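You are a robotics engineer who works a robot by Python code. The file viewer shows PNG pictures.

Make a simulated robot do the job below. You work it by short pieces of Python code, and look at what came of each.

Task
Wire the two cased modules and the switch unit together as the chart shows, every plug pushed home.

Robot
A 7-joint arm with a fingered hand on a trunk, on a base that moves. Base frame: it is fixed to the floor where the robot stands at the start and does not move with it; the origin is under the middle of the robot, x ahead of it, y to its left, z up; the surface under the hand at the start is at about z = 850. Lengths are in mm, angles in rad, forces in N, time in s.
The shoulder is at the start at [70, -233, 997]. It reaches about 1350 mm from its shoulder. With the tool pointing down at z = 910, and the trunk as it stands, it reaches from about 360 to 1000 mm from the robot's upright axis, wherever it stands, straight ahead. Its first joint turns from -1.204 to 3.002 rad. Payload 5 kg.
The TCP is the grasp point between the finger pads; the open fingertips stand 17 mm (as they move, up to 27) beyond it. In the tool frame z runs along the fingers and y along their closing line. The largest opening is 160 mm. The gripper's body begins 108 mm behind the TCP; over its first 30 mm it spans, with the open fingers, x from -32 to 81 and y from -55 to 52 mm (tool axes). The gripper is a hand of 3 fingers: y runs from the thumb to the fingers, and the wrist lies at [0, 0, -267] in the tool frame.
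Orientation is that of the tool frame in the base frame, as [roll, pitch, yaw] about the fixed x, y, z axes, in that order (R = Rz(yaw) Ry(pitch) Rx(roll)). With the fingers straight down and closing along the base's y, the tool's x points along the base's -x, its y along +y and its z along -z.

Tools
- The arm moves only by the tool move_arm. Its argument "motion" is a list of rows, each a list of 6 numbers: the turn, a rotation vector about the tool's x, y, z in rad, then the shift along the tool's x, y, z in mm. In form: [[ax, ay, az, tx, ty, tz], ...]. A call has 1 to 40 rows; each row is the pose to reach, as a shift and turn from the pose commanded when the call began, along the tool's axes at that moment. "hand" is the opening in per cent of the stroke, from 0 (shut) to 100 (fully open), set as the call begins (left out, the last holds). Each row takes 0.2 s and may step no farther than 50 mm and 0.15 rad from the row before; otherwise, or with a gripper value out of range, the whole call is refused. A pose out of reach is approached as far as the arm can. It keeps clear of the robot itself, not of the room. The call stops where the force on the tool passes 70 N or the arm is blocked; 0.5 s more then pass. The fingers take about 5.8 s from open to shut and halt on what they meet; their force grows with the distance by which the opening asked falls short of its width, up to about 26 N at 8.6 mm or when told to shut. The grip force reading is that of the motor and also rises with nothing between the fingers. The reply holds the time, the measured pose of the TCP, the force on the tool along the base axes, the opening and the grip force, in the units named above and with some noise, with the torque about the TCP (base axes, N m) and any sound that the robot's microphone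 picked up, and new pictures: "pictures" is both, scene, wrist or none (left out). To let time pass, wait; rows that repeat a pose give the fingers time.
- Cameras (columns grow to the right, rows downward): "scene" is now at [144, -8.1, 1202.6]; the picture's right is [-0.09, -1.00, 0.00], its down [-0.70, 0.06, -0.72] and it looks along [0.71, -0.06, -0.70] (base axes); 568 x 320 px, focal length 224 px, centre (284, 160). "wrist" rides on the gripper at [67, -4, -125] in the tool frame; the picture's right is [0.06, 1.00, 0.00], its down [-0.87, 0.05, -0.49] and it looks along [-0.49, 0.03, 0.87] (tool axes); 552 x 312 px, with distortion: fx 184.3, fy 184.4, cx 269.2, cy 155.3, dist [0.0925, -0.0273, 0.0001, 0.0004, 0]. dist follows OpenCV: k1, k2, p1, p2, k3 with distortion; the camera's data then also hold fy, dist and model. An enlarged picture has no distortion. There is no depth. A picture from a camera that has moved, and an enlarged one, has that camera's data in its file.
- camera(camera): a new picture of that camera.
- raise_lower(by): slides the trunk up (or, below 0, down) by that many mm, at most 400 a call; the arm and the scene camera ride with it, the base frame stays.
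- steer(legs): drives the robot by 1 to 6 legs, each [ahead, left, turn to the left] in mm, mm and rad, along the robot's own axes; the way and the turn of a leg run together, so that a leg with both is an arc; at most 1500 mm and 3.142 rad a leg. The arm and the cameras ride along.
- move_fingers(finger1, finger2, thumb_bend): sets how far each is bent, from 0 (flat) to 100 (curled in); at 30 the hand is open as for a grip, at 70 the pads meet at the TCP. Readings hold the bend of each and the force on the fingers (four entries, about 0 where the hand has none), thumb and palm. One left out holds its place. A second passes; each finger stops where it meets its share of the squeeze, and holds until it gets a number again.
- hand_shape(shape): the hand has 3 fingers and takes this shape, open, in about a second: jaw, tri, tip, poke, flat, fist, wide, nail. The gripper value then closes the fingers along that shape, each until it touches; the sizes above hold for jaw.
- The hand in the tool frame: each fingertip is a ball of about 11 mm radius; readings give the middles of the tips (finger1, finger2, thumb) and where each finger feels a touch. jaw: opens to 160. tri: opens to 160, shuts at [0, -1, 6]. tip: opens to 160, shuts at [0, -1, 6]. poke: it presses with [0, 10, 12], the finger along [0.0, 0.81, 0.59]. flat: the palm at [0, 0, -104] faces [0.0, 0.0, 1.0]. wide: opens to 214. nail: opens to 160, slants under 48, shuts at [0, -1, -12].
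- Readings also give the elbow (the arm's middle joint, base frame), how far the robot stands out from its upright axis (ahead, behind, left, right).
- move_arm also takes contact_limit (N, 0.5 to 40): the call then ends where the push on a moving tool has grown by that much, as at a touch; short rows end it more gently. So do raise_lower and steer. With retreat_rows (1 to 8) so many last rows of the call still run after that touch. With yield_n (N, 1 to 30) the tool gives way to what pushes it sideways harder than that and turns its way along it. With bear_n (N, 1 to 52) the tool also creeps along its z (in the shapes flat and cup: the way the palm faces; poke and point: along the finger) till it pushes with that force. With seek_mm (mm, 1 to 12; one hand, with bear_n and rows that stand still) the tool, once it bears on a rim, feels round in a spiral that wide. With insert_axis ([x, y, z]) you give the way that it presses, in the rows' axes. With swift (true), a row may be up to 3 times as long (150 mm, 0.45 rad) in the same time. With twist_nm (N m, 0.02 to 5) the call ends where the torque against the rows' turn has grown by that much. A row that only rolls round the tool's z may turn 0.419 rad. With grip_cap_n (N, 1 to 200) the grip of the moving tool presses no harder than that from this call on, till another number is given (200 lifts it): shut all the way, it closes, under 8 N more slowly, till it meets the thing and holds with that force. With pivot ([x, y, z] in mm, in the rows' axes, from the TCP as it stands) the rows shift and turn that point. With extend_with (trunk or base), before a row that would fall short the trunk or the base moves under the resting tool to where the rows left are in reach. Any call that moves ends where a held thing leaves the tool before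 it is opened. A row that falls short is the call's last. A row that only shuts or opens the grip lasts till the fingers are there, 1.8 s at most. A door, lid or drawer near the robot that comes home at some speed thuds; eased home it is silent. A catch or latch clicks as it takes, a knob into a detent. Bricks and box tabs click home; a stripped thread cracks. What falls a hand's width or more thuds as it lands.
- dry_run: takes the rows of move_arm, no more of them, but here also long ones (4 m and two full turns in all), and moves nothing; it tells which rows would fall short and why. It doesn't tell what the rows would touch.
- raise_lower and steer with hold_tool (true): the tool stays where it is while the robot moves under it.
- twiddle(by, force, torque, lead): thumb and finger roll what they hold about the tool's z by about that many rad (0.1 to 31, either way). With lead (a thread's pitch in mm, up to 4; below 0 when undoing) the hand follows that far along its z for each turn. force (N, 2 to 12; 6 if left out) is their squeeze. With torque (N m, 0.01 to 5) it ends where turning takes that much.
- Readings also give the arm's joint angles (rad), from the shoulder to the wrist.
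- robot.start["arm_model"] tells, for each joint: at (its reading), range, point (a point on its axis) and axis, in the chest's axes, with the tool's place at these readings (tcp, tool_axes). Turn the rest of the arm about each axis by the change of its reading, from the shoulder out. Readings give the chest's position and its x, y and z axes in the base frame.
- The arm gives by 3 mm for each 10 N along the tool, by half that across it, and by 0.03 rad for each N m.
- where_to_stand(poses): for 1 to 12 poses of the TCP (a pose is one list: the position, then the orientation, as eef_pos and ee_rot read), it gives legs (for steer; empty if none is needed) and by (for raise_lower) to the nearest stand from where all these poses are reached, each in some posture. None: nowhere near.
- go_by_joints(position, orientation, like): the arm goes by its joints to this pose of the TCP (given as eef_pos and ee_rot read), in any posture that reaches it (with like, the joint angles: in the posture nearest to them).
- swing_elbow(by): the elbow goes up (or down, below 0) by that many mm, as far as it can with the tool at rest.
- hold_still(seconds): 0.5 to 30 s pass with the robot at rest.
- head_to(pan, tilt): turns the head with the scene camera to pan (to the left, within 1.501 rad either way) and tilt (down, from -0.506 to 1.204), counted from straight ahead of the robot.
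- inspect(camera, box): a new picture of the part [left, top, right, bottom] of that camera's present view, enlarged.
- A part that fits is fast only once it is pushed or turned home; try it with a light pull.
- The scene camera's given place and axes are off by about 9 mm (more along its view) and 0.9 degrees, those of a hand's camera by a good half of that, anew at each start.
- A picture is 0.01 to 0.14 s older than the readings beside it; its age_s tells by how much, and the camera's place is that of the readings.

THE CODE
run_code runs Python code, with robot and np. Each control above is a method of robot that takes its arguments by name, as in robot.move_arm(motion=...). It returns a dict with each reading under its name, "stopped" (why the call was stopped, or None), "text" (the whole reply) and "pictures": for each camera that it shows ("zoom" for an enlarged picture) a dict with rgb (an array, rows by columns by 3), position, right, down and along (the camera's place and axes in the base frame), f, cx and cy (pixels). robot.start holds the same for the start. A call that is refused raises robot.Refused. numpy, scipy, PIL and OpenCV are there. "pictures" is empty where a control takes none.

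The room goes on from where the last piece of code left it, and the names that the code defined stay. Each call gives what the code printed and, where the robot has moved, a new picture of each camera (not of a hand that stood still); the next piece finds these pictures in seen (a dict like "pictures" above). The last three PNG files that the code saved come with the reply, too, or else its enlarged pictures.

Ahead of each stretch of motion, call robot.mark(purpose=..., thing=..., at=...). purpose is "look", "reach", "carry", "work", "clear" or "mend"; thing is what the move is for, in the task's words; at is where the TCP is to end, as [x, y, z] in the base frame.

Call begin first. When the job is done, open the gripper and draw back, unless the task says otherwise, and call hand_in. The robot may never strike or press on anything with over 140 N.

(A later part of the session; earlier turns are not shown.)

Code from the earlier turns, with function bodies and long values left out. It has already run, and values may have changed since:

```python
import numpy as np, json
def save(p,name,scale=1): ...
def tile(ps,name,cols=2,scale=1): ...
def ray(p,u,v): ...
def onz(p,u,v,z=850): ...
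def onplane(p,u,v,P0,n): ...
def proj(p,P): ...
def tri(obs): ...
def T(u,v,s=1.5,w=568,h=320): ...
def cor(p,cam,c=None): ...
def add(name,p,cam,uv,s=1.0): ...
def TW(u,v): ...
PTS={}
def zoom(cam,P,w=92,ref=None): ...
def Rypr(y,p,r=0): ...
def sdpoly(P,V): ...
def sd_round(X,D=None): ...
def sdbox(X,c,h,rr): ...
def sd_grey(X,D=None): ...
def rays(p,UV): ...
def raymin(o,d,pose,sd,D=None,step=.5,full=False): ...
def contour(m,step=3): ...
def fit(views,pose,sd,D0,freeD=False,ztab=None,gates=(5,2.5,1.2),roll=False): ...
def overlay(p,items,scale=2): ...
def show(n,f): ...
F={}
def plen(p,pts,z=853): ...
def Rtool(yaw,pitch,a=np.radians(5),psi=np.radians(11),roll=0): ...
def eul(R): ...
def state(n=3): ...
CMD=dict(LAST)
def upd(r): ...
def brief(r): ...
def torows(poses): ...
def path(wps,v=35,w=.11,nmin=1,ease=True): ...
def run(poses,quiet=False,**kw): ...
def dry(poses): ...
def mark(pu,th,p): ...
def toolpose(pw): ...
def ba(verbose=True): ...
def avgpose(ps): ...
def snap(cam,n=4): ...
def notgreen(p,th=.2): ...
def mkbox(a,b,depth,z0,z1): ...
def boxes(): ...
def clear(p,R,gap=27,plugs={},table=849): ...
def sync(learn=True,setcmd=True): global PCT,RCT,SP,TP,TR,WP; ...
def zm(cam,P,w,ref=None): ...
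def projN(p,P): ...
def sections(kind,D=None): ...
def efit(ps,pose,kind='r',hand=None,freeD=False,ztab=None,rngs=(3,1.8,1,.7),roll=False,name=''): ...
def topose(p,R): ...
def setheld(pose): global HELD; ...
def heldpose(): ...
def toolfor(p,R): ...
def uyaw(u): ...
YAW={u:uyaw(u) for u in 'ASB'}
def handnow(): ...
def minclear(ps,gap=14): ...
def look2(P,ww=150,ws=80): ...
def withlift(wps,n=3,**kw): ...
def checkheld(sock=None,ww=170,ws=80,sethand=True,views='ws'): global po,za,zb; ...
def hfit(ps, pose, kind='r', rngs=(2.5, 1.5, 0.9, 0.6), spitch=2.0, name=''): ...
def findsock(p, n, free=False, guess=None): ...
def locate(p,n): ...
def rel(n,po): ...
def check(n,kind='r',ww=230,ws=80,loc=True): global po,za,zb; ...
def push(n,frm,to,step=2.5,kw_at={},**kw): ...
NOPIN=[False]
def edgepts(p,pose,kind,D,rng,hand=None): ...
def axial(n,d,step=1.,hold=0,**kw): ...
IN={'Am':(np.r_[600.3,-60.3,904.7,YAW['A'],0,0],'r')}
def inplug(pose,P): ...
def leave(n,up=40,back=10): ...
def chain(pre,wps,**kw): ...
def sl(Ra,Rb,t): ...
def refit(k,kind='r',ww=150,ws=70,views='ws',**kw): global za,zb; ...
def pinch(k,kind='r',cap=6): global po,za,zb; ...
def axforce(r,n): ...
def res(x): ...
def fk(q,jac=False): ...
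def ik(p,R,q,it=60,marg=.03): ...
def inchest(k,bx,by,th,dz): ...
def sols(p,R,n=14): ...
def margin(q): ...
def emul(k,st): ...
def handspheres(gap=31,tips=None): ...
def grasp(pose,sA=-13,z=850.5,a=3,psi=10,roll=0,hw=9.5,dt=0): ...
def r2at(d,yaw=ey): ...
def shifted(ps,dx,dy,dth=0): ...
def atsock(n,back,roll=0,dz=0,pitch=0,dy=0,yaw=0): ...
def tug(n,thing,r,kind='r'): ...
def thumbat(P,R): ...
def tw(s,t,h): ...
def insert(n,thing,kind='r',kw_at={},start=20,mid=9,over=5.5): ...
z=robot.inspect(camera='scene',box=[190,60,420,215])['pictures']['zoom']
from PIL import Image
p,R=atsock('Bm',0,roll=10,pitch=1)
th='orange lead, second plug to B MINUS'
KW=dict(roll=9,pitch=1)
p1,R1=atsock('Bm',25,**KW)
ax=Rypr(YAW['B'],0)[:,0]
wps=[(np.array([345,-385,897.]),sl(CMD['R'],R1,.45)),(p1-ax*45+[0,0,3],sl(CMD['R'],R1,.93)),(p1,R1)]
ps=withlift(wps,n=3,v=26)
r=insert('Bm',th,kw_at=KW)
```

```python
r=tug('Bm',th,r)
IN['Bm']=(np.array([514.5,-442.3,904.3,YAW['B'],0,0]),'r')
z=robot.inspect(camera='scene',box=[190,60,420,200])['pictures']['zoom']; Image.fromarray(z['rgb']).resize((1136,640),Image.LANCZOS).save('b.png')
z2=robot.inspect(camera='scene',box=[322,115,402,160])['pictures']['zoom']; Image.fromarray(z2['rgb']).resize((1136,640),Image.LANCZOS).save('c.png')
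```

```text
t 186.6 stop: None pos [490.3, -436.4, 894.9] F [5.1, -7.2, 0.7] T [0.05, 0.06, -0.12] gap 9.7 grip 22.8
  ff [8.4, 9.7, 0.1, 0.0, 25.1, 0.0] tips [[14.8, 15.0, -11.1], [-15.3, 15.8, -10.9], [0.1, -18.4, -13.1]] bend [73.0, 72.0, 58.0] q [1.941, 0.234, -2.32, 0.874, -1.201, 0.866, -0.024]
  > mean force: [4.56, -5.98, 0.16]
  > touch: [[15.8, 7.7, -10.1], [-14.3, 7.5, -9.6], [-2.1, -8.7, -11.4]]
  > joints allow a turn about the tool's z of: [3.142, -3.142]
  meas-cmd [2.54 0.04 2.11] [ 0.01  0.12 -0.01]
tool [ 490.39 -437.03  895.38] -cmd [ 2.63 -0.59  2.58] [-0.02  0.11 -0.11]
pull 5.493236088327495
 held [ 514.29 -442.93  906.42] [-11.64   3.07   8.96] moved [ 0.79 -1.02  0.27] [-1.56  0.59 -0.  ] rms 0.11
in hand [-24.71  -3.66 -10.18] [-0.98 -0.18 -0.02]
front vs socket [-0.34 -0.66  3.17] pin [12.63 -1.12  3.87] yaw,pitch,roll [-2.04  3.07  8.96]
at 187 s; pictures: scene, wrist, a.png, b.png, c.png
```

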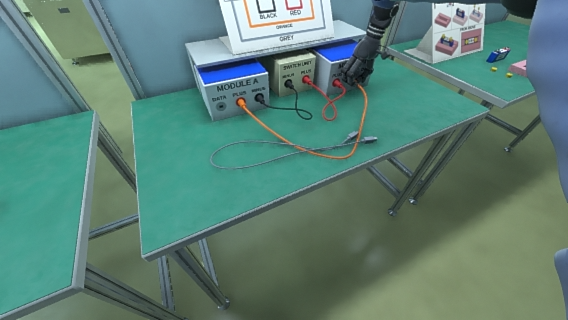

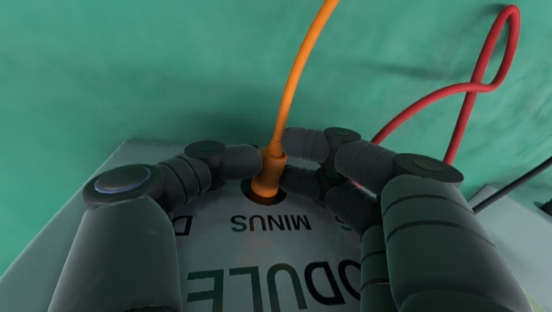

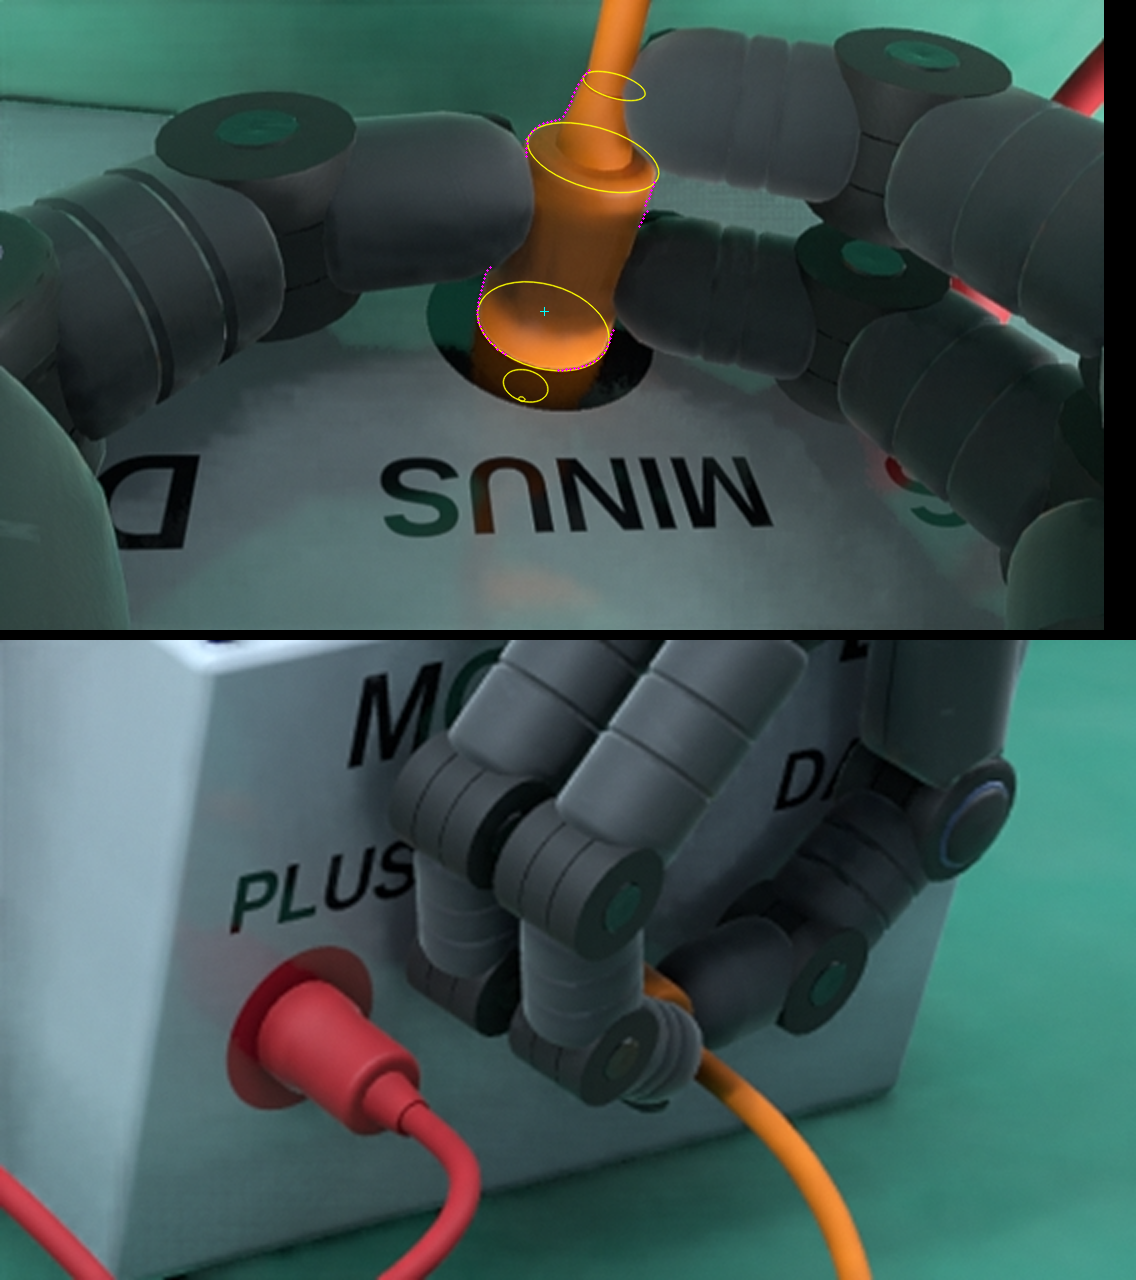

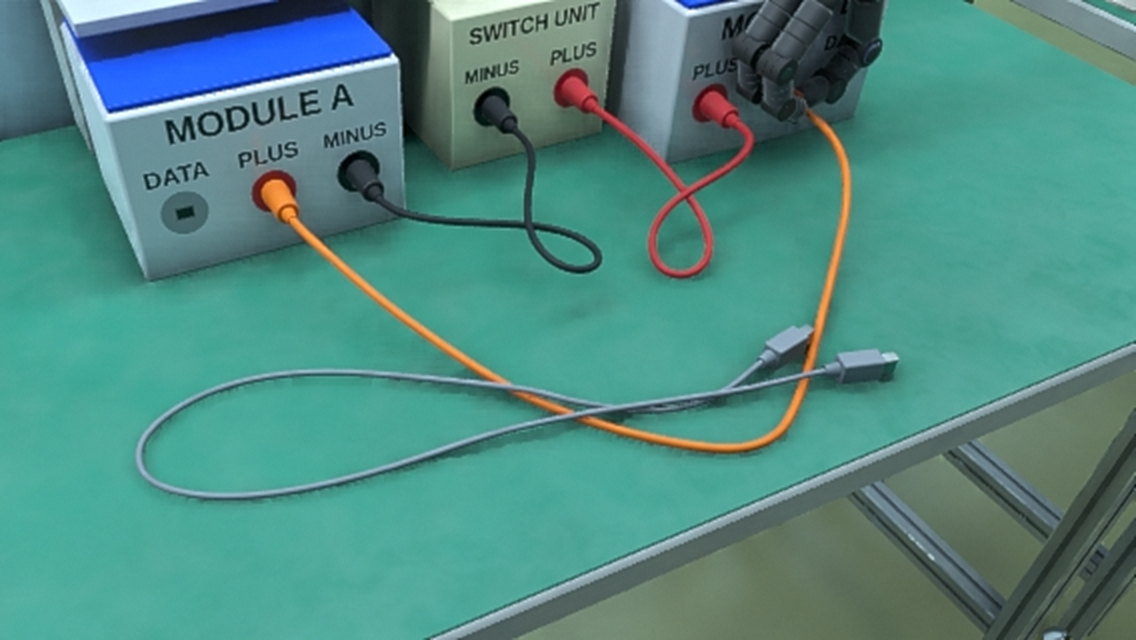

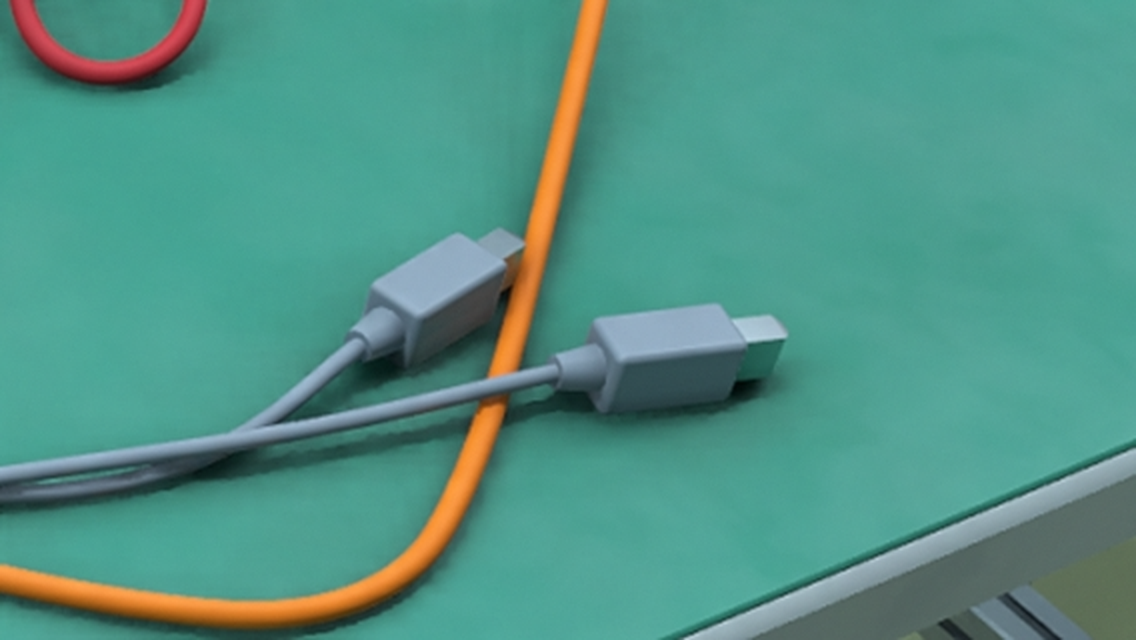

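```python
zc=cor(z,'scene'); zc2=cor(z2,'scene')
pts=[(760,362),(735,385),(700,400),(650,408),(600,405),(550,394),(500,384),(440,378),(380,374),(320,372),(260,377),(210,392),(170,413),(145,437),(139,460),(150,482),(185,493),(230,496),(280,492),(340,481),(400,464),(460,444),(520,427),(580,414),(640,405),(700,396),(760,386),(825,372)]
P=np.array([onz(zc,u/2,v/2,853) for u,v in pts]); print(P.round(0)[:,:2].tolist()); print('len',np.linalg.norm(np.diff(P,axis=0),axis=1).sum()); GREY=P
po_=[(400,315),(500,383),(580,417),(660,440),(730,449),(770,437),(793,410),(808,370),(820,320),(835,260)]
O=np.array([onz(zc,u/2,v/2,853) for u,v in po_]); print(O.round(0)[:,:2].tolist())
# plugs: top face front/back middles
for k,(f_,b_) in dict(g1=((483,249),(394,300)),g2=((733,323),(606,340))).items():
    a=onz(zc2,f_[0]/2,f_[1]/2,866.3); b=onz(zc2,b_[0]/2,b_[1]/2,866.3); print(k,a,b,np.linalg.norm(a-b))
    F[k]=np.array([a[0],a[1],857.9,np.arctan2(*(a-b)[1::-1]),0,0])
ims=[]
for k in('g1','g2'):
    zz=zm('scene',F[k][:3]+Rypr(*F[k][3:])@[-14,0,0],50,SP)
    F[k],im=efit([zz],F[k],'g',hand=handnow(),ztab=849.5,name=k); ims+=im
tile(ims,'a.png',1)
```

```text
[[291.0, -212.0], [283.0, -180.0], [286.0, -148.0], [299.0, -114.0], [321.0, -88.0], [349.0, -66.0], [377.0, -43.0], [406.0, -11.0], [433.0, 22.0], [459.0, 56.0], [478.0, 93.0], [484.0, 129.0], [480.0, 161.0], [467.0, 184.0], [449.0, 195.0], [427.0, 196.0], [406.0, 182.0], [388.0, 159.0], [373.0, 132.0], [360.0, 96.0], [351.0, 56.0], [344.0, 13.0], [335.0, -29.0], [322.0, -71.0], [305.0, -110.0], [289.0, -151.0], [273.0, -193.0], [257.0, -243.0]]
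len 994.9083754888508
[[482.0, -25.0], [378.0, -44.0], [319.0, -69.0], [272.0, -99.0], [240.0, -132.0], [233.0, -162.0], [242.0, -194.0], [265.0, -234.0], [300.0, -285.0], [346.0, -353.0]]
g1 [ 288.79 -247.92  866.3 ] [ 287.48 -217.2   866.3 ] 30.749002235629035
g2 [ 238.33 -275.47  866.3 ] [ 250.6  -246.86  866.3 ] 31.12715198394739
g1 [ 289.05 -248.11  858.  ] [-86.01  -0.53  -2.85] [31.5  7.9  8.4 13.   4.1  6.2 10. ] 0.24 [177]
g2 [ 238.2  -275.11  858.04] [-112.43   -1.51   -0.15] [31.5  7.9  8.4 13.   4.1  6.2 10. ] 0.27 [177]
at 187 s; pictures: a.png
```

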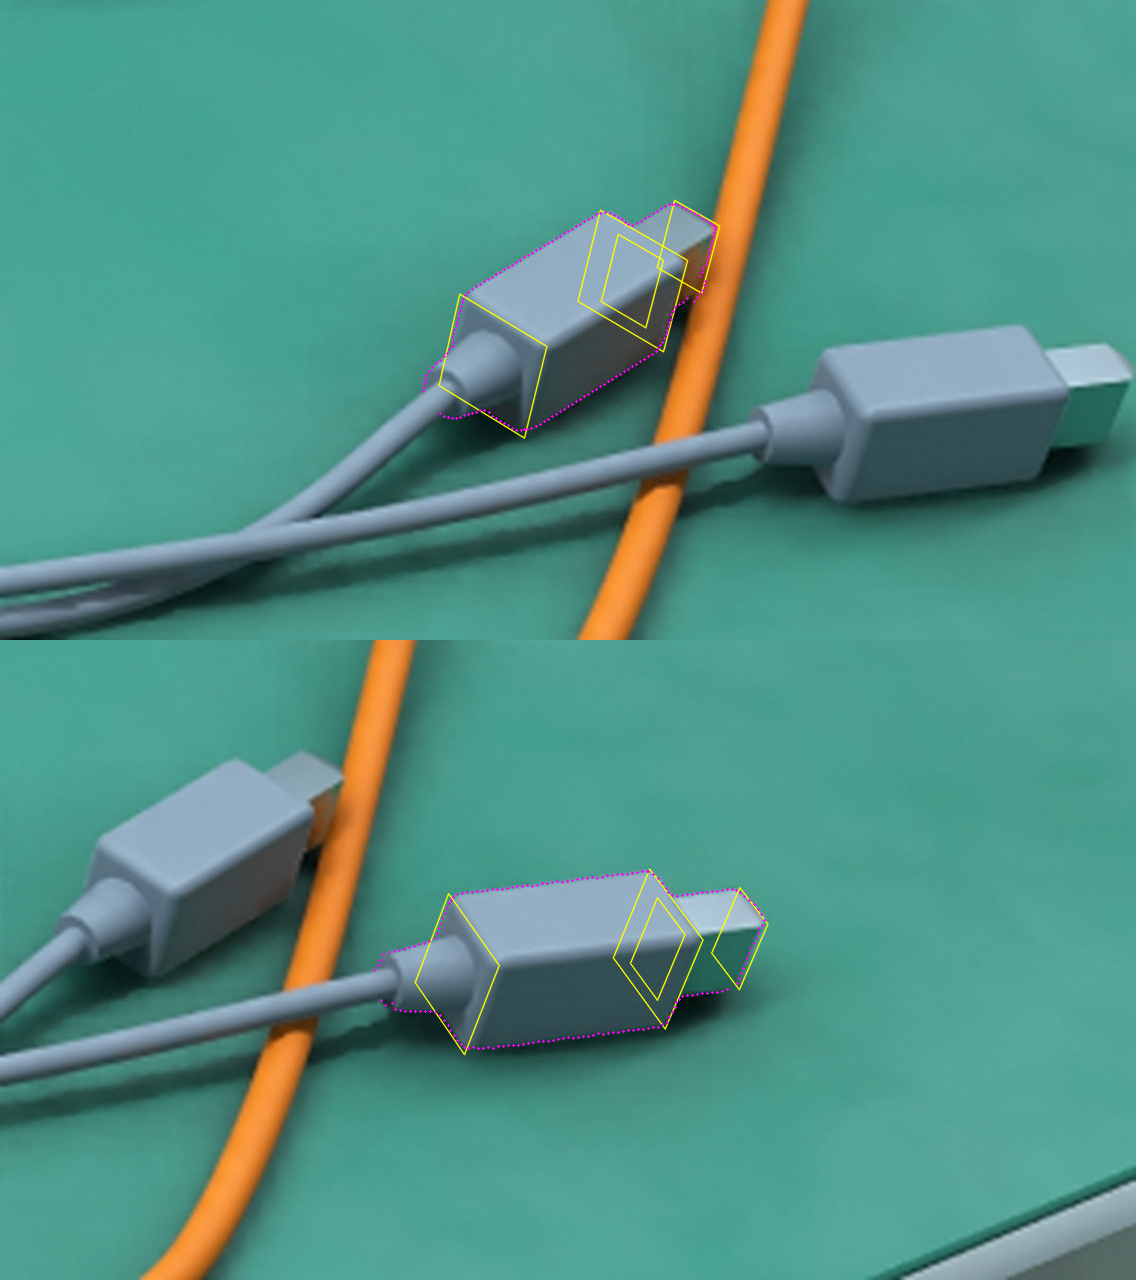

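```python
ax=Rypr(YAW['B'],0)[:,0]; R=CMD['R']; p0=CMD['p']+ax*1.2+np.array([0,-.7,0]); up=-R[:,2]
pre=[(p0,R)]*3+[(p0-ax+up,R),(p0-2*ax+7*up,R)]
def rollpose(k,u,zc,s=-14):
    Rp=Rypr(F[k][3],0); Rt=Rtool(F[k][3]+np.pi/2,0,0,0,np.radians(9))
    P=F[k][:3]+Rp@[s,u,0]; P[2]=849.5+zc
    return (P-Rt@THUMB,Rt)
THUMB=np.array([1.,-27.8,-13.2])
hp,hR=rollpose('g2',-3.4,27.8+12)
ps=chain(pre,[(p0-12*ax+38*up,R),(np.array([390,-370,935.]),sl(R,hR,.45)),(hp+[12,-8,14],hR),(hp,hR)],v=30)
print(len(ps),hp); dry(ps)
mark('clear','orange lead, second plug',p0-12*ax+38*up)
n0=9
mark('reach','grey lead plug, to roll it flat',hp)
r=run(ps,hand=19.5); sync(); refit('g2','g',ww=170,ws=70)
```

```text
19 [ 252.59 -233.96  880.61]
19 rows; every row is in reach
fingertips at the last pose, as now bent (base frame): [[244.0, -215.0, 894.0], [272.0, -225.0, 895.0], [245.0, -251.0, 891.0]]
t 190.7 stop: None pos [252.2, -231.7, 881.0] F [-0.3, 0.5, 0.0] T [0.0, -0.02, -0.02] gap 30.3 grip 0.0
  ff [0.1, 0.0, 0.0, 0.0, 0.0, 0.0] tips [[15.6, 26.1, -11.9], [-15.3, 27.0, -11.3], [-0.4, -28.5, -12.4]] bend [67.0, 67.0, 53.0] q [2.063, 0.723, -2.021, 1.946, -1.206, 0.387, 0.909]
  > joints allow a turn about the tool's z of: [2.094, -4.014]
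  meas-cmd [-0.39  2.26  0.39] [-0.22 -0.16 -0.24]
tool [ 253.96 -232.21  881.35] -cmd [1.37 1.75 0.74] [-0.12 -0.2  -0.18]
g2 [ 238.14 -273.7   858.75] [-112.79   -1.73   -0.24] [31.5  7.9  8.4 13.   4.1  6.2 10. ] 0.32 [114, 186]
at 191 s; pictures: scene, wrist, a.png
```

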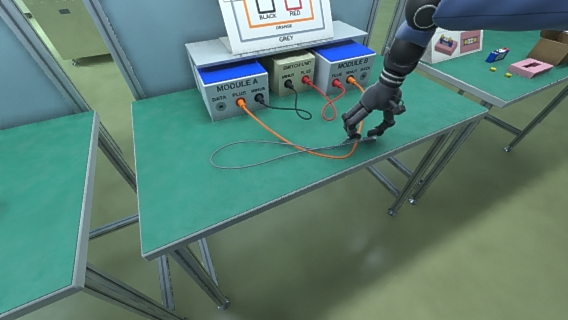

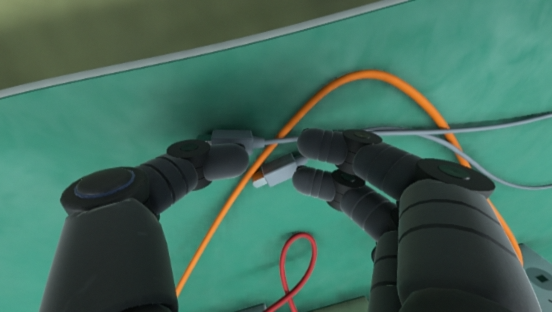

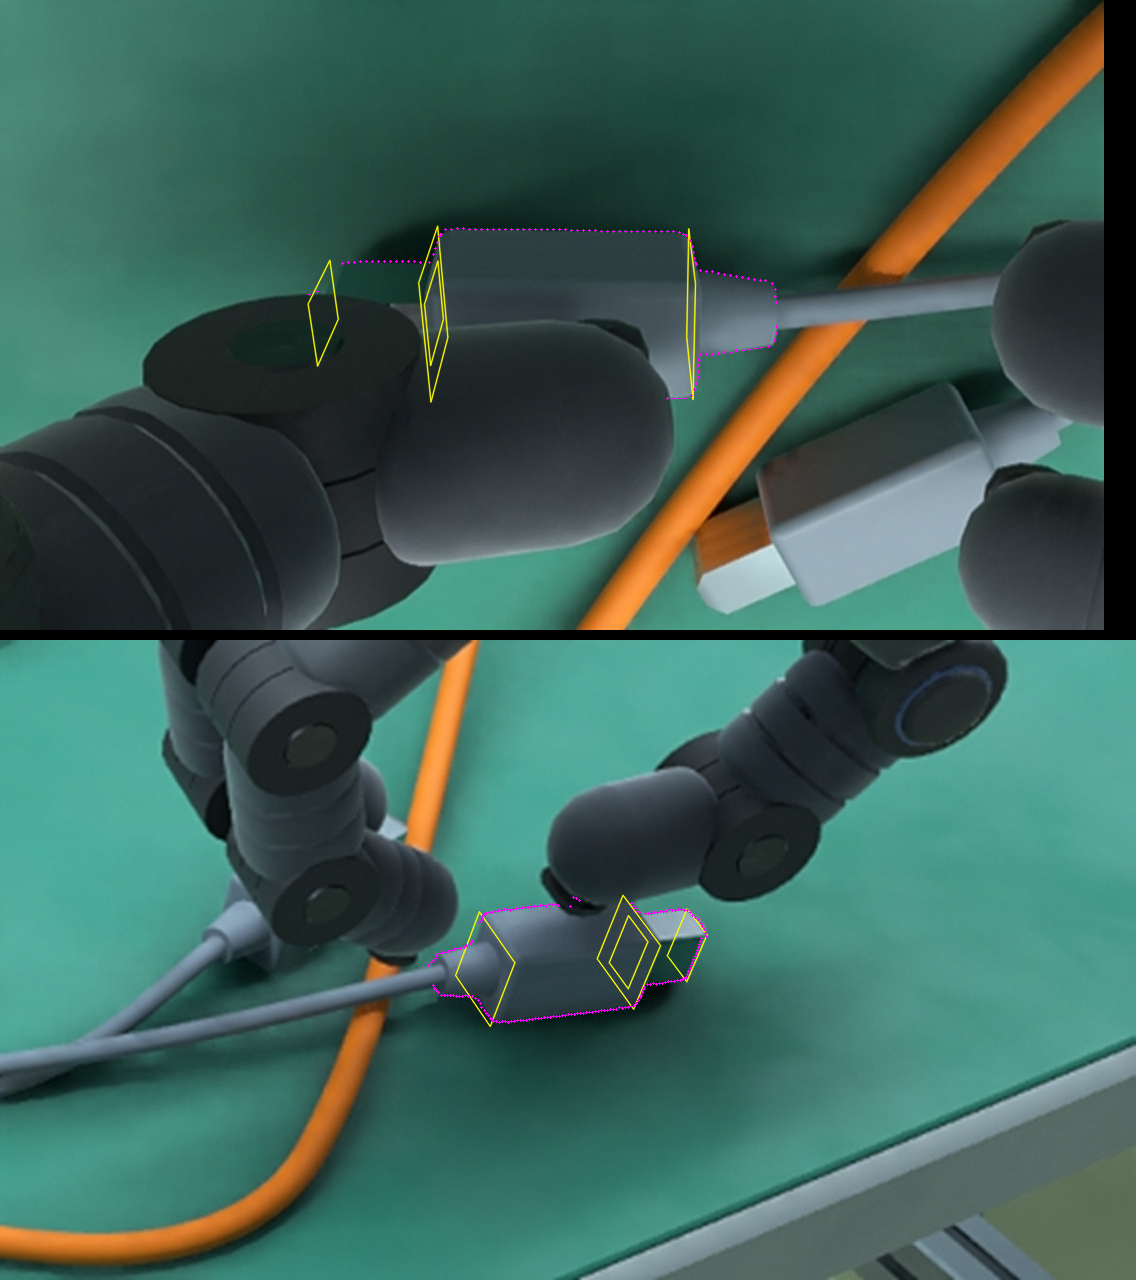

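```python
THUMB=np.array([0.3,-28.,-13.])
def rollover(k,sg,thing,f=3):
    # sg=-1: to the plug's right, +1: to its left
    mark('work',thing,rollpose(k,sg*31,27)[0])
    r=run(path([rollpose(k,sg*3.4,27.8+1.5)],v=6,nmin=2),quiet=True); print(r['force'])
    r=run([(CMD['p'],CMD['R'])]*3,bear_n=f); 
    lat=Rypr(F[k][3],0)[:,1]*sg; p0=CMD['p'].copy(); R=CMD['R']
    print('thumb centre above mat',(p0+R@THUMB)[2]-849.5, inplug(F[k],p0+R@THUMB))
    xs=np.array([1.5,4,6.5,9,11.5,14,16.5,19,21.5,24,26.5,29]); zs=np.interp(xs,[0,6,10,17,22,26,29],[0,.5,.5,-.7,-1.7,-1.7,0])
    return run([(p0+lat*x+[0,0,z_],R) for x,z_ in zip(xs,zs)])
r=rollover('g2',-1,'grey lead plug: roll it a quarter turn'); sync()
za,zb=look2(F['g2'][:3]+Rypr(F['g2'][3],0)@[-14,-12,0],170,70); tile([overlay(za,[]),overlay(zb,[])],'a.png',1)
```

```text
[0.2, -0.5, 3.1]
t 192.5 stop: None pos [252.4, -232.0, 870.6] F [-0.5, 0.5, 1.9] T [-0.04, 0.01, 0.02] gap 31.4 grip 0.0
  ff [0.0, 0.0, 0.0, 0.0, 1.9, 0.1] tips [[15.6, 26.1, -11.9], [-15.3, 27.0, -11.3], [0.5, -29.2, -14.3]] bend [67.0, 67.0, 52.0] q [2.047, 0.724, -2.023, 1.946, -1.204, 0.38, 0.906]
  > mean force: [0.38, 0.16, 1.3]
  > touch: [-, -, [-0.1, -28.5, -1.5]]
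  > joints allow a turn about the tool's z of: [2.094, -4.014]
  meas-cmd [0. 0. 0.] [0.18 0.36 0.12]
thumb centre above mat 29.559783406610336 [-14.28  -3.3   20.31]
t 195.8 stop: None pos [225.9, -220.3, 869.2] F [0.0, 0.1, 0.2] T [-0.02, 0.0, -0.02] gap 31.4 grip 0.1
  ff [0.1, 0.0, 0.1, 0.0, 0.0, 0.0] tips [[15.6, 26.1, -11.9], [-15.3, 27.0, -11.3], [-0.4, -27.8, -12.7]] bend [67.0, 67.0, 53.0] q [2.053, 0.764, -2.012, 2.012, -1.211, 0.365, 0.934]
  > joints allow a turn about the tool's z of: [2.094, -4.014]
  meas-cmd [ 0.24  0.47 -1.4 ] [0.29 0.31 0.12]
tool [ 226.48 -221.04  868.69] -cmd [ 0.82 -0.27 -1.91] [0.25 0.25 0.17]
at 196 s; pictures: scene, wrist, a.png
```

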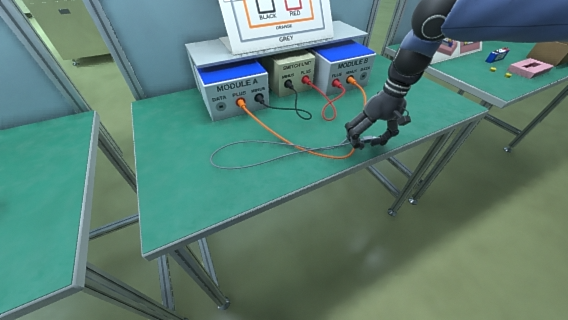

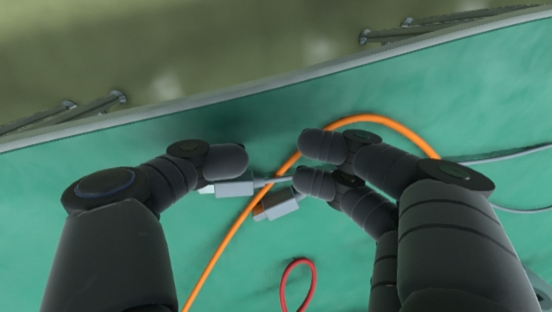

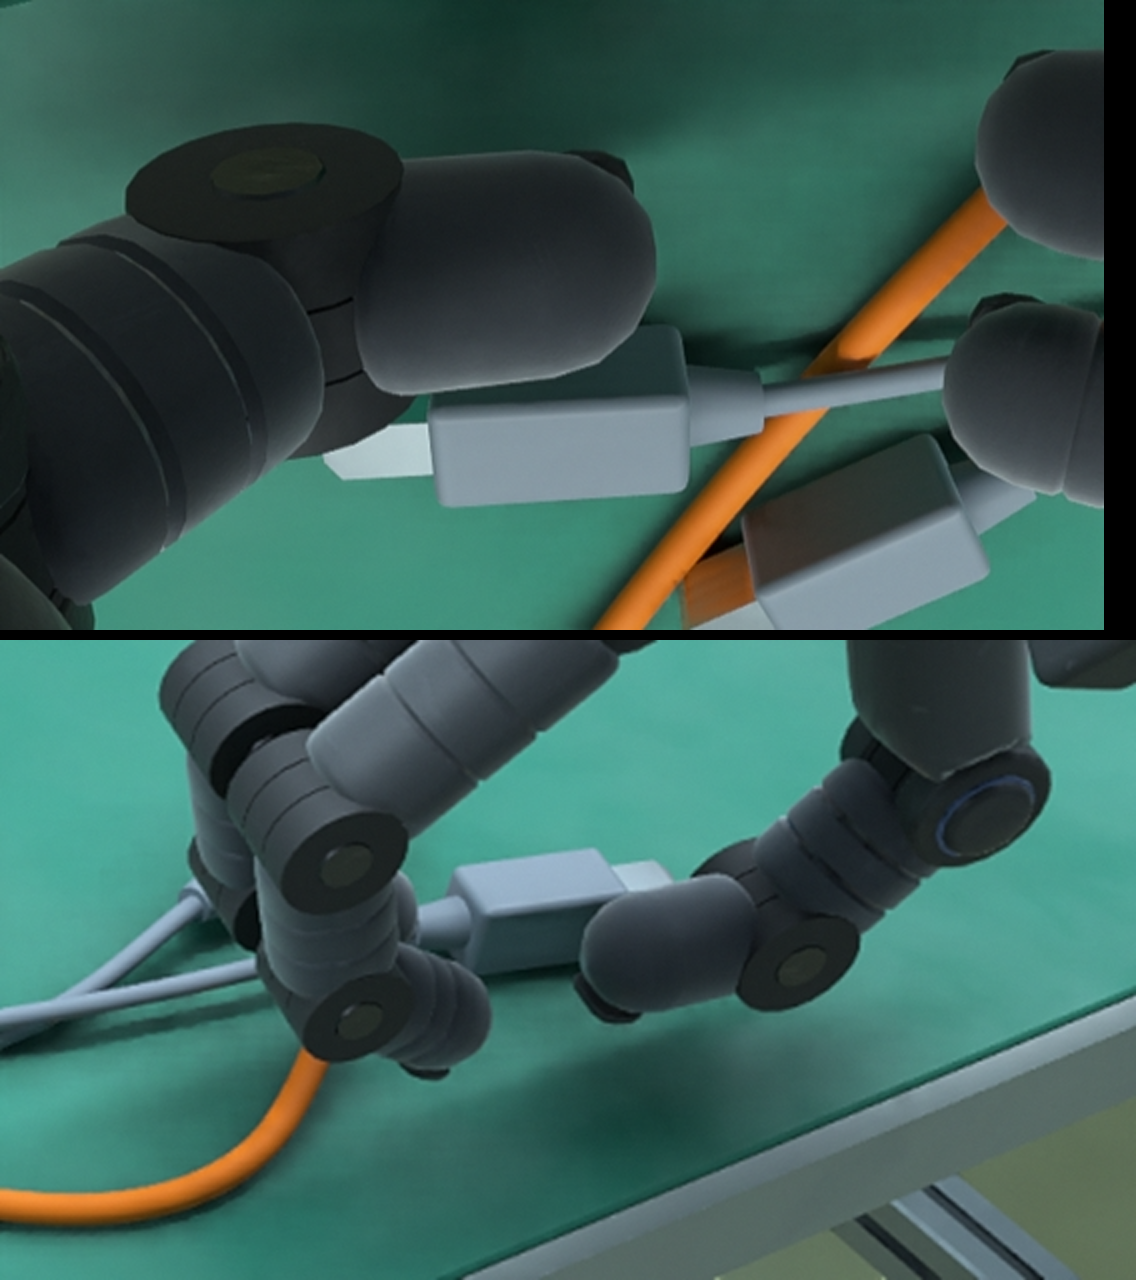

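```python
ims=[]
for n in('Ad','Bd'):
    zz=zm('scene',PTS[n],22,SP); ims.append(overlay(zz,[],1))
for k in('g1','g2'):
    c=F[k][:3]+Rypr(*F[k][3:])@[-14,0,0]; a_,b_=look2(c,110,50)
    F[k],im=efit([a_,b_],F[k],'g',hand=handnow(),name=k); ims+=[overlay(a_,[],1),overlay(b_,[],1)]
tile(ims,'a.png',2)
```

```text
g1 [ 288.55 -246.29  859.86] [-78.38  -7.5   -2.8 ] [31.5  7.9  8.4 13.   4.1  6.2 10. ] 0.23 [151]
g2 [ 240.17 -274.14  859.83] [-112.13   -0.83   -0.27] [31.5  7.9  8.4 13.   4.1  6.2 10. ] 0.34 [114, 114]
at 196 s; pictures: a.png
```

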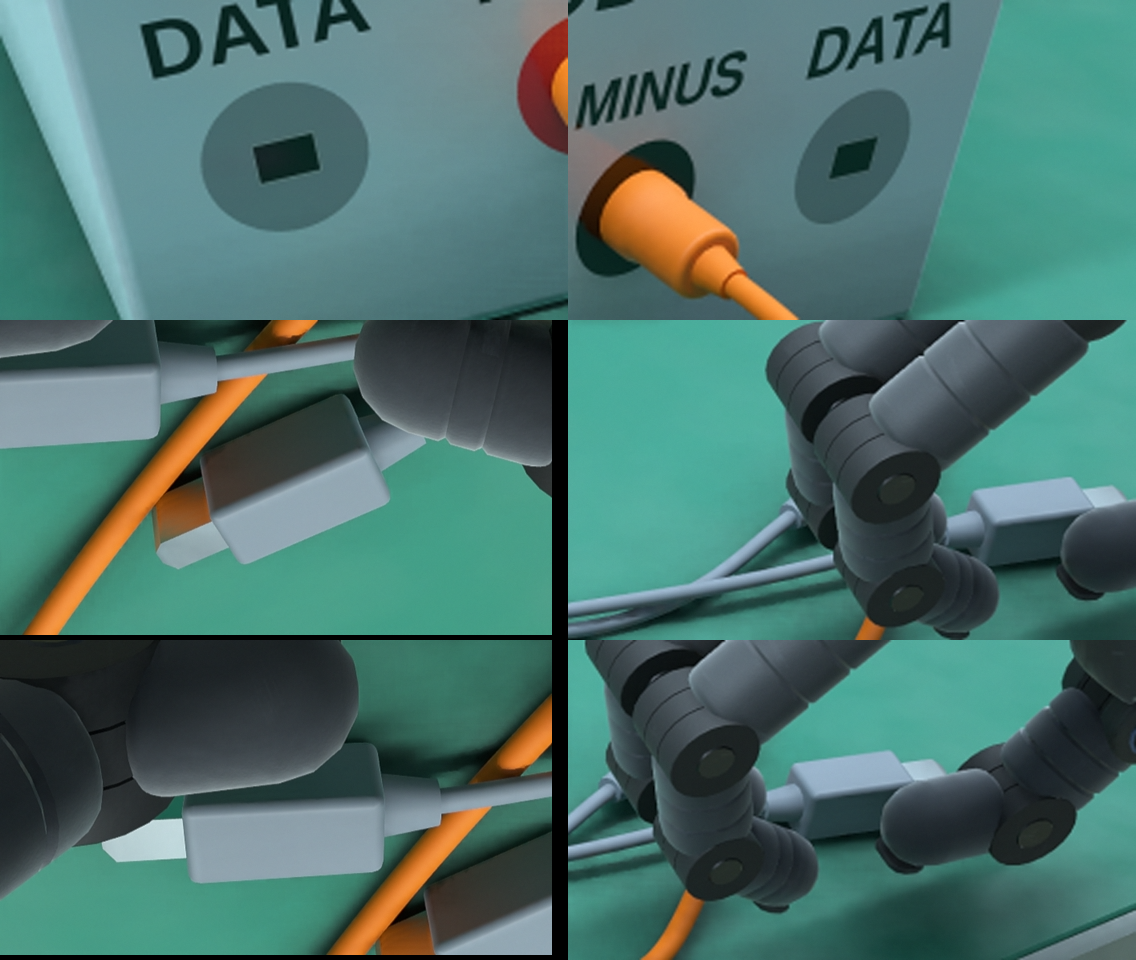

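```python
F['g1']=np.array([289.05,-247.5,858.2,np.radians(-85),0,0])
a_,b_=look2(F['g1'][:3]+[0,14,0],110,50); F['g1'],im=efit([a_],F['g1'],'g',hand=handnow(),ztab=850,name='g1')
F['g2'][2]=858.5; F['g2'][4:]=0
def sidepose(k,u,zc,s=-15,yaw=35,roll=17):
    Rp=Rypr(F[k][3],0); Rt=Rtool(F[k][3]+np.pi/2+np.radians(yaw),0,0,0,np.radians(roll))
    P=F[k][:3]+Rp@[s,u,0]; P[2]=849.7+zc
    return (P-Rt@THUMB,Rt)
PL={k:(F[k],'g') for k in('g1','g2')}
for u,zc_ in[(0,37),(24,30),(24,14.5),(19,14.5),(10,20),(0,25)]:
    p,R=sidepose('g2',u,zc_); print(u,zc_,p.round(1),clear(p,R,31,PL,table=849.7))
```

```text
g1 [ 289.68 -246.47  858.74] [-79.46  -6.48  -0.15] [31.5  7.9  8.4 13.   4.1  6.2 10. ] 0.23 [152]
0 37 [ 239.3 -230.4  882.5] {'g1': [53.1, 29.3, 32.5], 'g2': [39.4, 34.5, 8.6], 'table': [37.8, 37.8, 25.1]}
24 30 [ 261.5 -239.4  875.5] {'g1': [30.0, 10.1, 14.6], 'g2': [22.1, 23.6, 7.0], 'table': [30.8, 30.8, 18.1]}
24 14.5 [ 261.5 -239.4  860. ] {'g1': [25.0, -0.5, 11.0], 'g2': [10.5, 13.3, 5.0], 'table': [15.3, 15.3, 2.6]}
19 14.5 [ 256.9 -237.5  860. ] {'g1': [29.4, 3.5, 14.7], 'g2': [14.9, 13.0, 0.0], 'table': [15.3, 15.3, 2.6]}
10 20 [ 248.6 -234.1  865.5] {'g1': [39.0, 13.0, 20.6], 'g2': [24.6, 18.3, -6.5], 'table': [20.8, 20.8, 8.1]}
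0 25 [ 239.3 -230.4  870.5] {'g1': [49.6, 23.8, 28.2], 'g2': [34.3, 26.1, -3.3], 'table': [25.8, 25.8, 13.1]}
at 196 s; pictures: 637_zoom.png, 638_zoom.png
```

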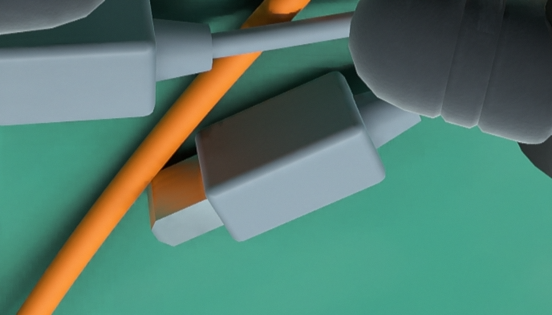

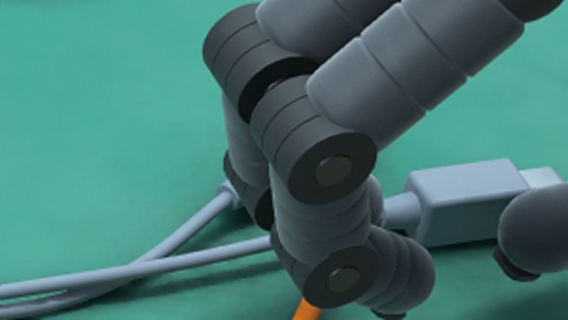

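```python
F['g1']=np.array([289.05,-247.5,858.2,np.radians(-84),0,0]); PL={k:(F[k],'g') for k in('g1','g2')}
SPK=dict(yaw=40,roll=18)
e=sidepose('g2',23.5,15,**SPK); print(clear(*e,31,PL,table=849.7))
wps=[sidepose('g2',-22,34,yaw=6,roll=11),sidepose('g2',2,37,yaw=26,roll=16),sidepose('g2',21,30,**SPK),sidepose('g2',23.5,22,**SPK),e]
ps=path(wps,v=12,w=.12); print(len(ps),[min(min(v) for kk,v in clear(p,R,31,PL,table=849.7).items()) for p,R in ps])
mark('mend','grey lead plug: roll it a quarter turn',e[0])
r=run(ps); sync(); refit('g2','g',ww=170,ws=70)
print('thumb',inplug(F['g2'],TP+TR@THUMB),(TP+TR@THUMB)[2]-849.7)
```

```text
{'g1': [32.5, 5.1, 9.6], 'g2': [13.1, 11.8, 4.0], 'table': [16.6, 16.6, 2.7]}
10 [15.0, 11.9, 9.0, 9.3, 8.8, 7.7, 4.7, 4.0, 4.0, 2.7]
t 198.3 stop: None pos [258.5, -240.8, 861.3] F [0.3, 0.2, 0.1] T [-0.03, 0.0, -0.04] gap 31.4 grip 0.0
  ff [0.0, 0.1, 0.1, 0.0, 0.1, 0.0] tips [[15.6, 26.1, -11.9], [-15.3, 27.0, -11.3], [-0.4, -27.8, -12.7]] bend [67.0, 67.0, 53.0] q [2.046, 0.632, -2.119, 1.773, -1.218, 0.623, 0.089]
  > joints allow a turn about the tool's z of: [2.967, -3.142]
  meas-cmd [ 0.03 -0.96  0.31] [-0.12 -0.28 -0.19]
tool [ 257.5  -239.98  861.15] -cmd [-0.97 -0.15  0.17] [-0.21 -0.12 -0.2 ]
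g2 [ 239.95 -275.3   859.17] [-112.98    1.35   -0.7 ] [31.5  7.9  8.4 13.   4.1  6.2 10. ] 0.21 [152, 106]
thumb [-15.93  22.09   5.82] 15.291195142515448
at 198 s; pictures: scene, wrist, a.png
```

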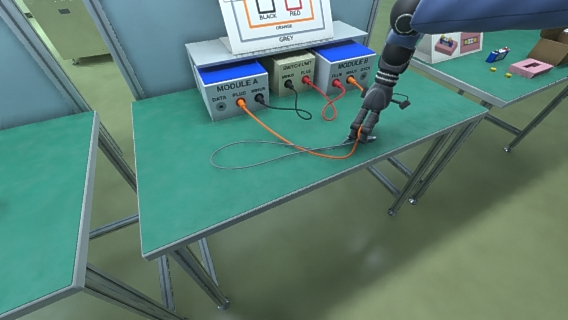

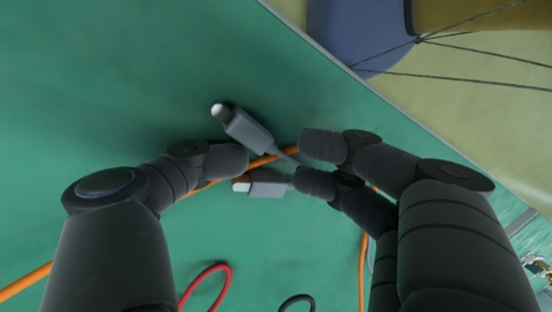

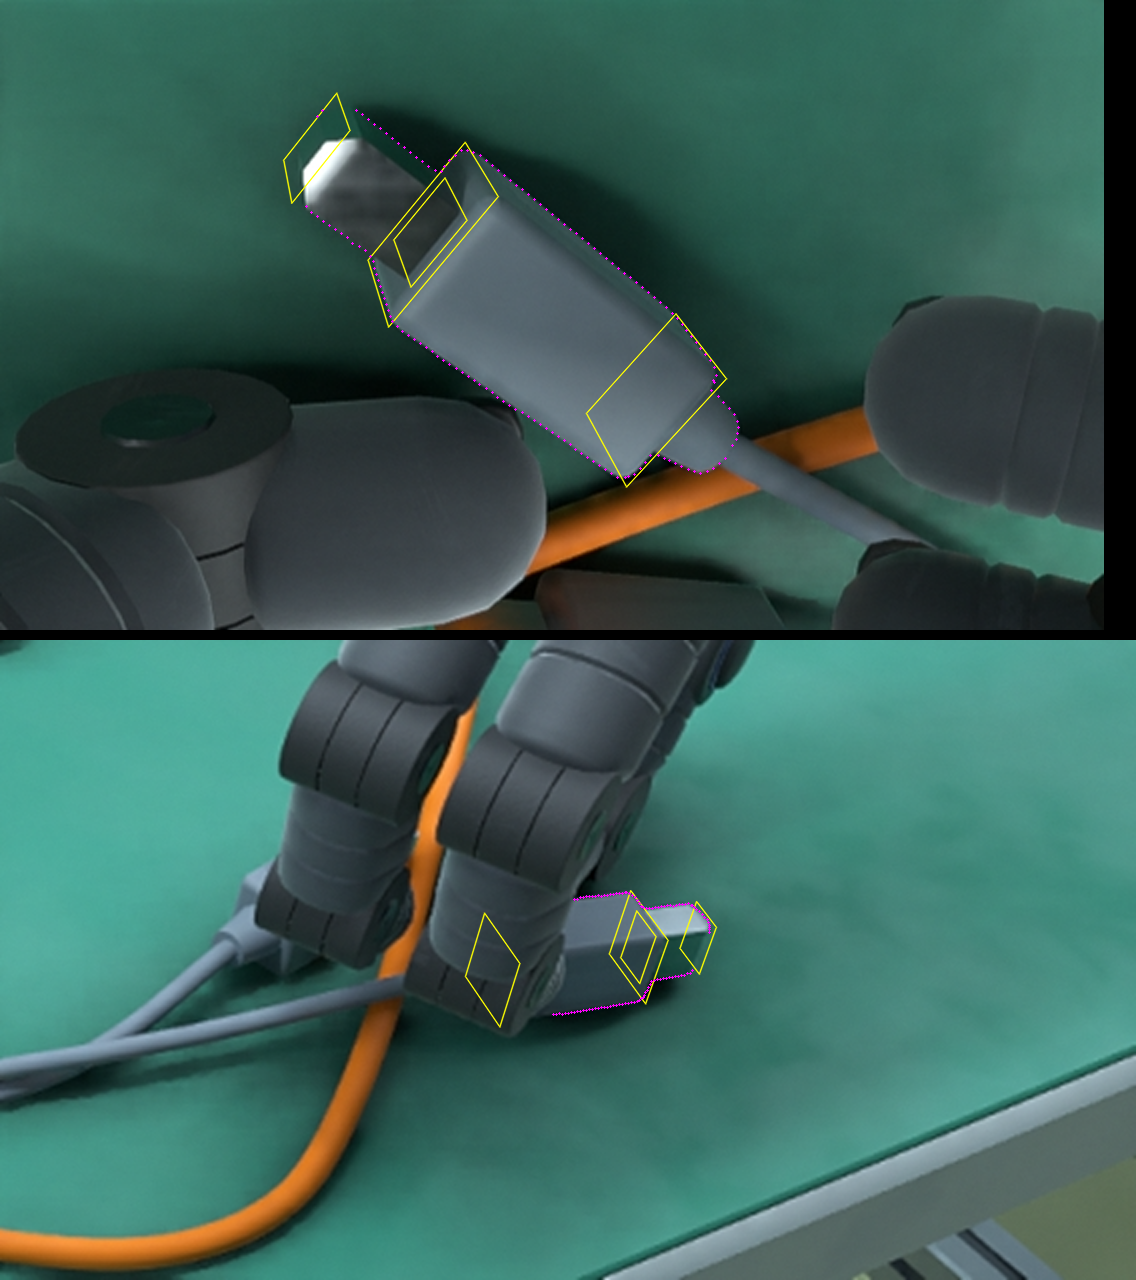

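```python
def sidetip(k,sg,thing,pre=2.5,fx=1.15,dz0=-1):
    lat=Rypr(F[k][3],0)[:,1]*sg; p0=CMD['p'].copy(); R=CMD['R']
    g=abs(inplug(F[k],p0+R@THUMB)[1])-18.9+pre
    th_=np.linspace(0,90,11)[1:]; dx=np.interp(th_,[0,15,30,45,60,75,90],[0,3.8,7.6,11.4,15.1,18.9,23]); dz=np.interp(th_,[0,15,30,45,60,75,90],[0,3.3,6,8.2,9.9,11.5,13])
    n=int(np.ceil(g/2.5)); ps=[(p0+lat*g*i/n+[0,0,dz0*i/n],R) for i in range(1,n+1)]
    ps+=[(p0+lat*(g+x*fx)+[0,0,dz0+z_],R) for x,z_ in zip(dx,dz)]
    mark('work',thing,ps[-1][0]); return run(ps,contact_limit=8)
r=sidetip('g2',-1,'grey lead plug: roll it a quarter turn'); sync()
za,zb=look2(F['g2'][:3]+Rypr(F['g2'][3],0)@[-14,-16,0],170,70); tile([overlay(za,[]),overlay(zb,[])],'a.png',1)
```

```text
t 201.2 stop: None pos [226.6, -227.4, 873.0] F [0.7, -0.7, 0.1] T [-0.01, 0.03, -0.01] gap 31.4 grip 0.1
  ff [0.1, 0.0, 0.1, 0.1, 0.1, 0.0] tips [[15.6, 26.1, -11.9], [-15.3, 27.0, -11.3], [-0.4, -27.8, -12.7]] bend [67.0, 67.0, 53.0] q [2.068, 0.684, -2.101, 1.857, -1.232, 0.611, 0.122]
  > joints allow a turn about the tool's z of: [2.793, -3.142]
  meas-cmd [-1.31  0.04 -0.15] [-0.01 -0.07  0.01]
tool [ 228.83 -227.88  871.8 ] -cmd [ 0.92 -0.44 -1.36] [-0.   -0.13  0.02]
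at 201 s; pictures: scene, wrist, a.png
```

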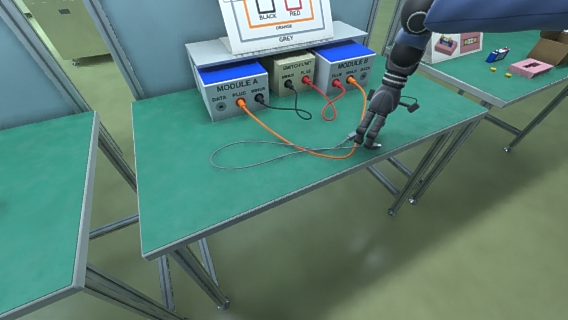

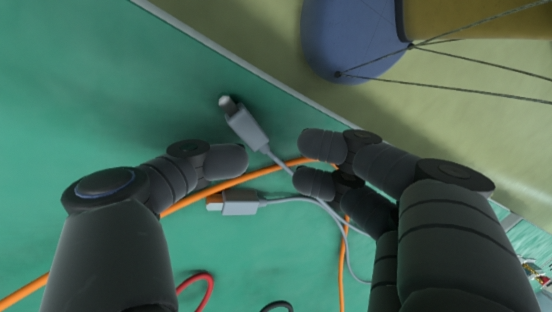

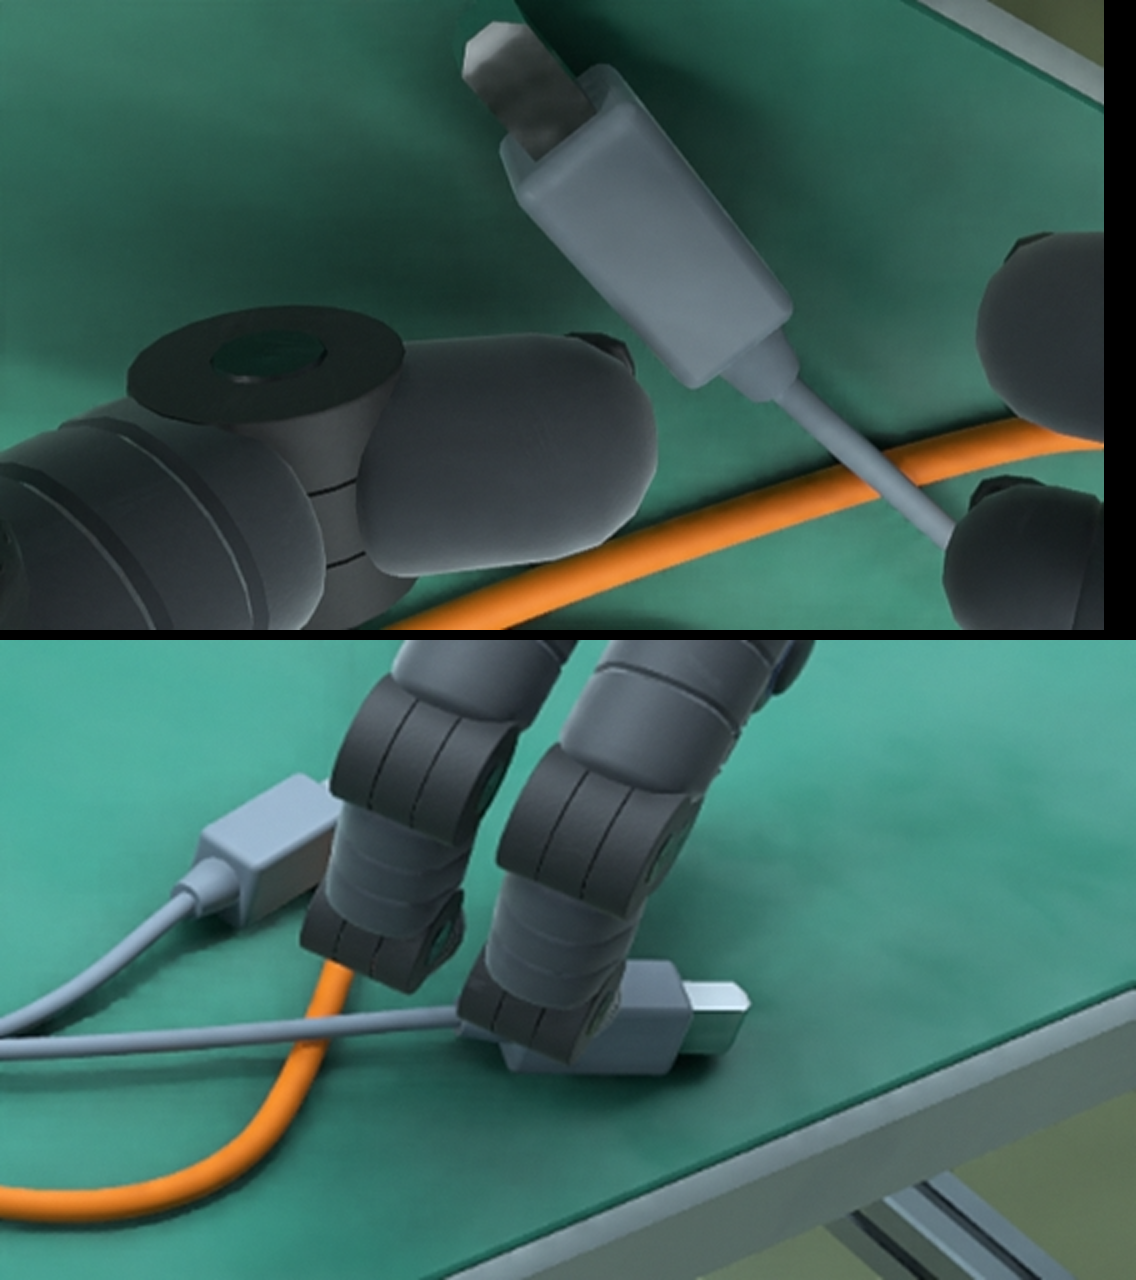

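```python
a=onz(za,574/2,142/2,866.8); b=onz(za,740/2,350/2,866.8); print(a,b,np.linalg.norm(a-b))
old=F['g2'].copy()
F['g2']=np.array([a[0],a[1],858.5,np.arctan2(*(a-b)[1::-1]),0,0])
c=F['g2'][:3]+Rypr(*F['g2'][3:])@[-14,0,0]; za,zb=look2(c,130,55)
F['g2'],ims=efit([za,zb],F['g2'],'g',hand=handnow(),roll=True,name='g2'); tile(ims,'a.png',1)
print('moved',inplug(old,F['g2'][:3]),'thumb',inplug(F['g2'],TP+TR@THUMB),(TP+TR@THUMB)[2]-849.7)
```

```text
[ 208.87 -259.96  866.8 ] [ 227.09 -235.11  866.8 ] 30.81439457403746
g2 [ 209.08 -260.41  858.18] [-124.87   -0.08   -0.59] [31.5  7.9  8.4 13.   4.1  6.2 10. ] 0.35 [151, 127]
moved [ -1.65 -34.24  -0.99] thumb [-19.12  21.74  17.47] 25.95313162405921
at 201 s; pictures: a.png
```

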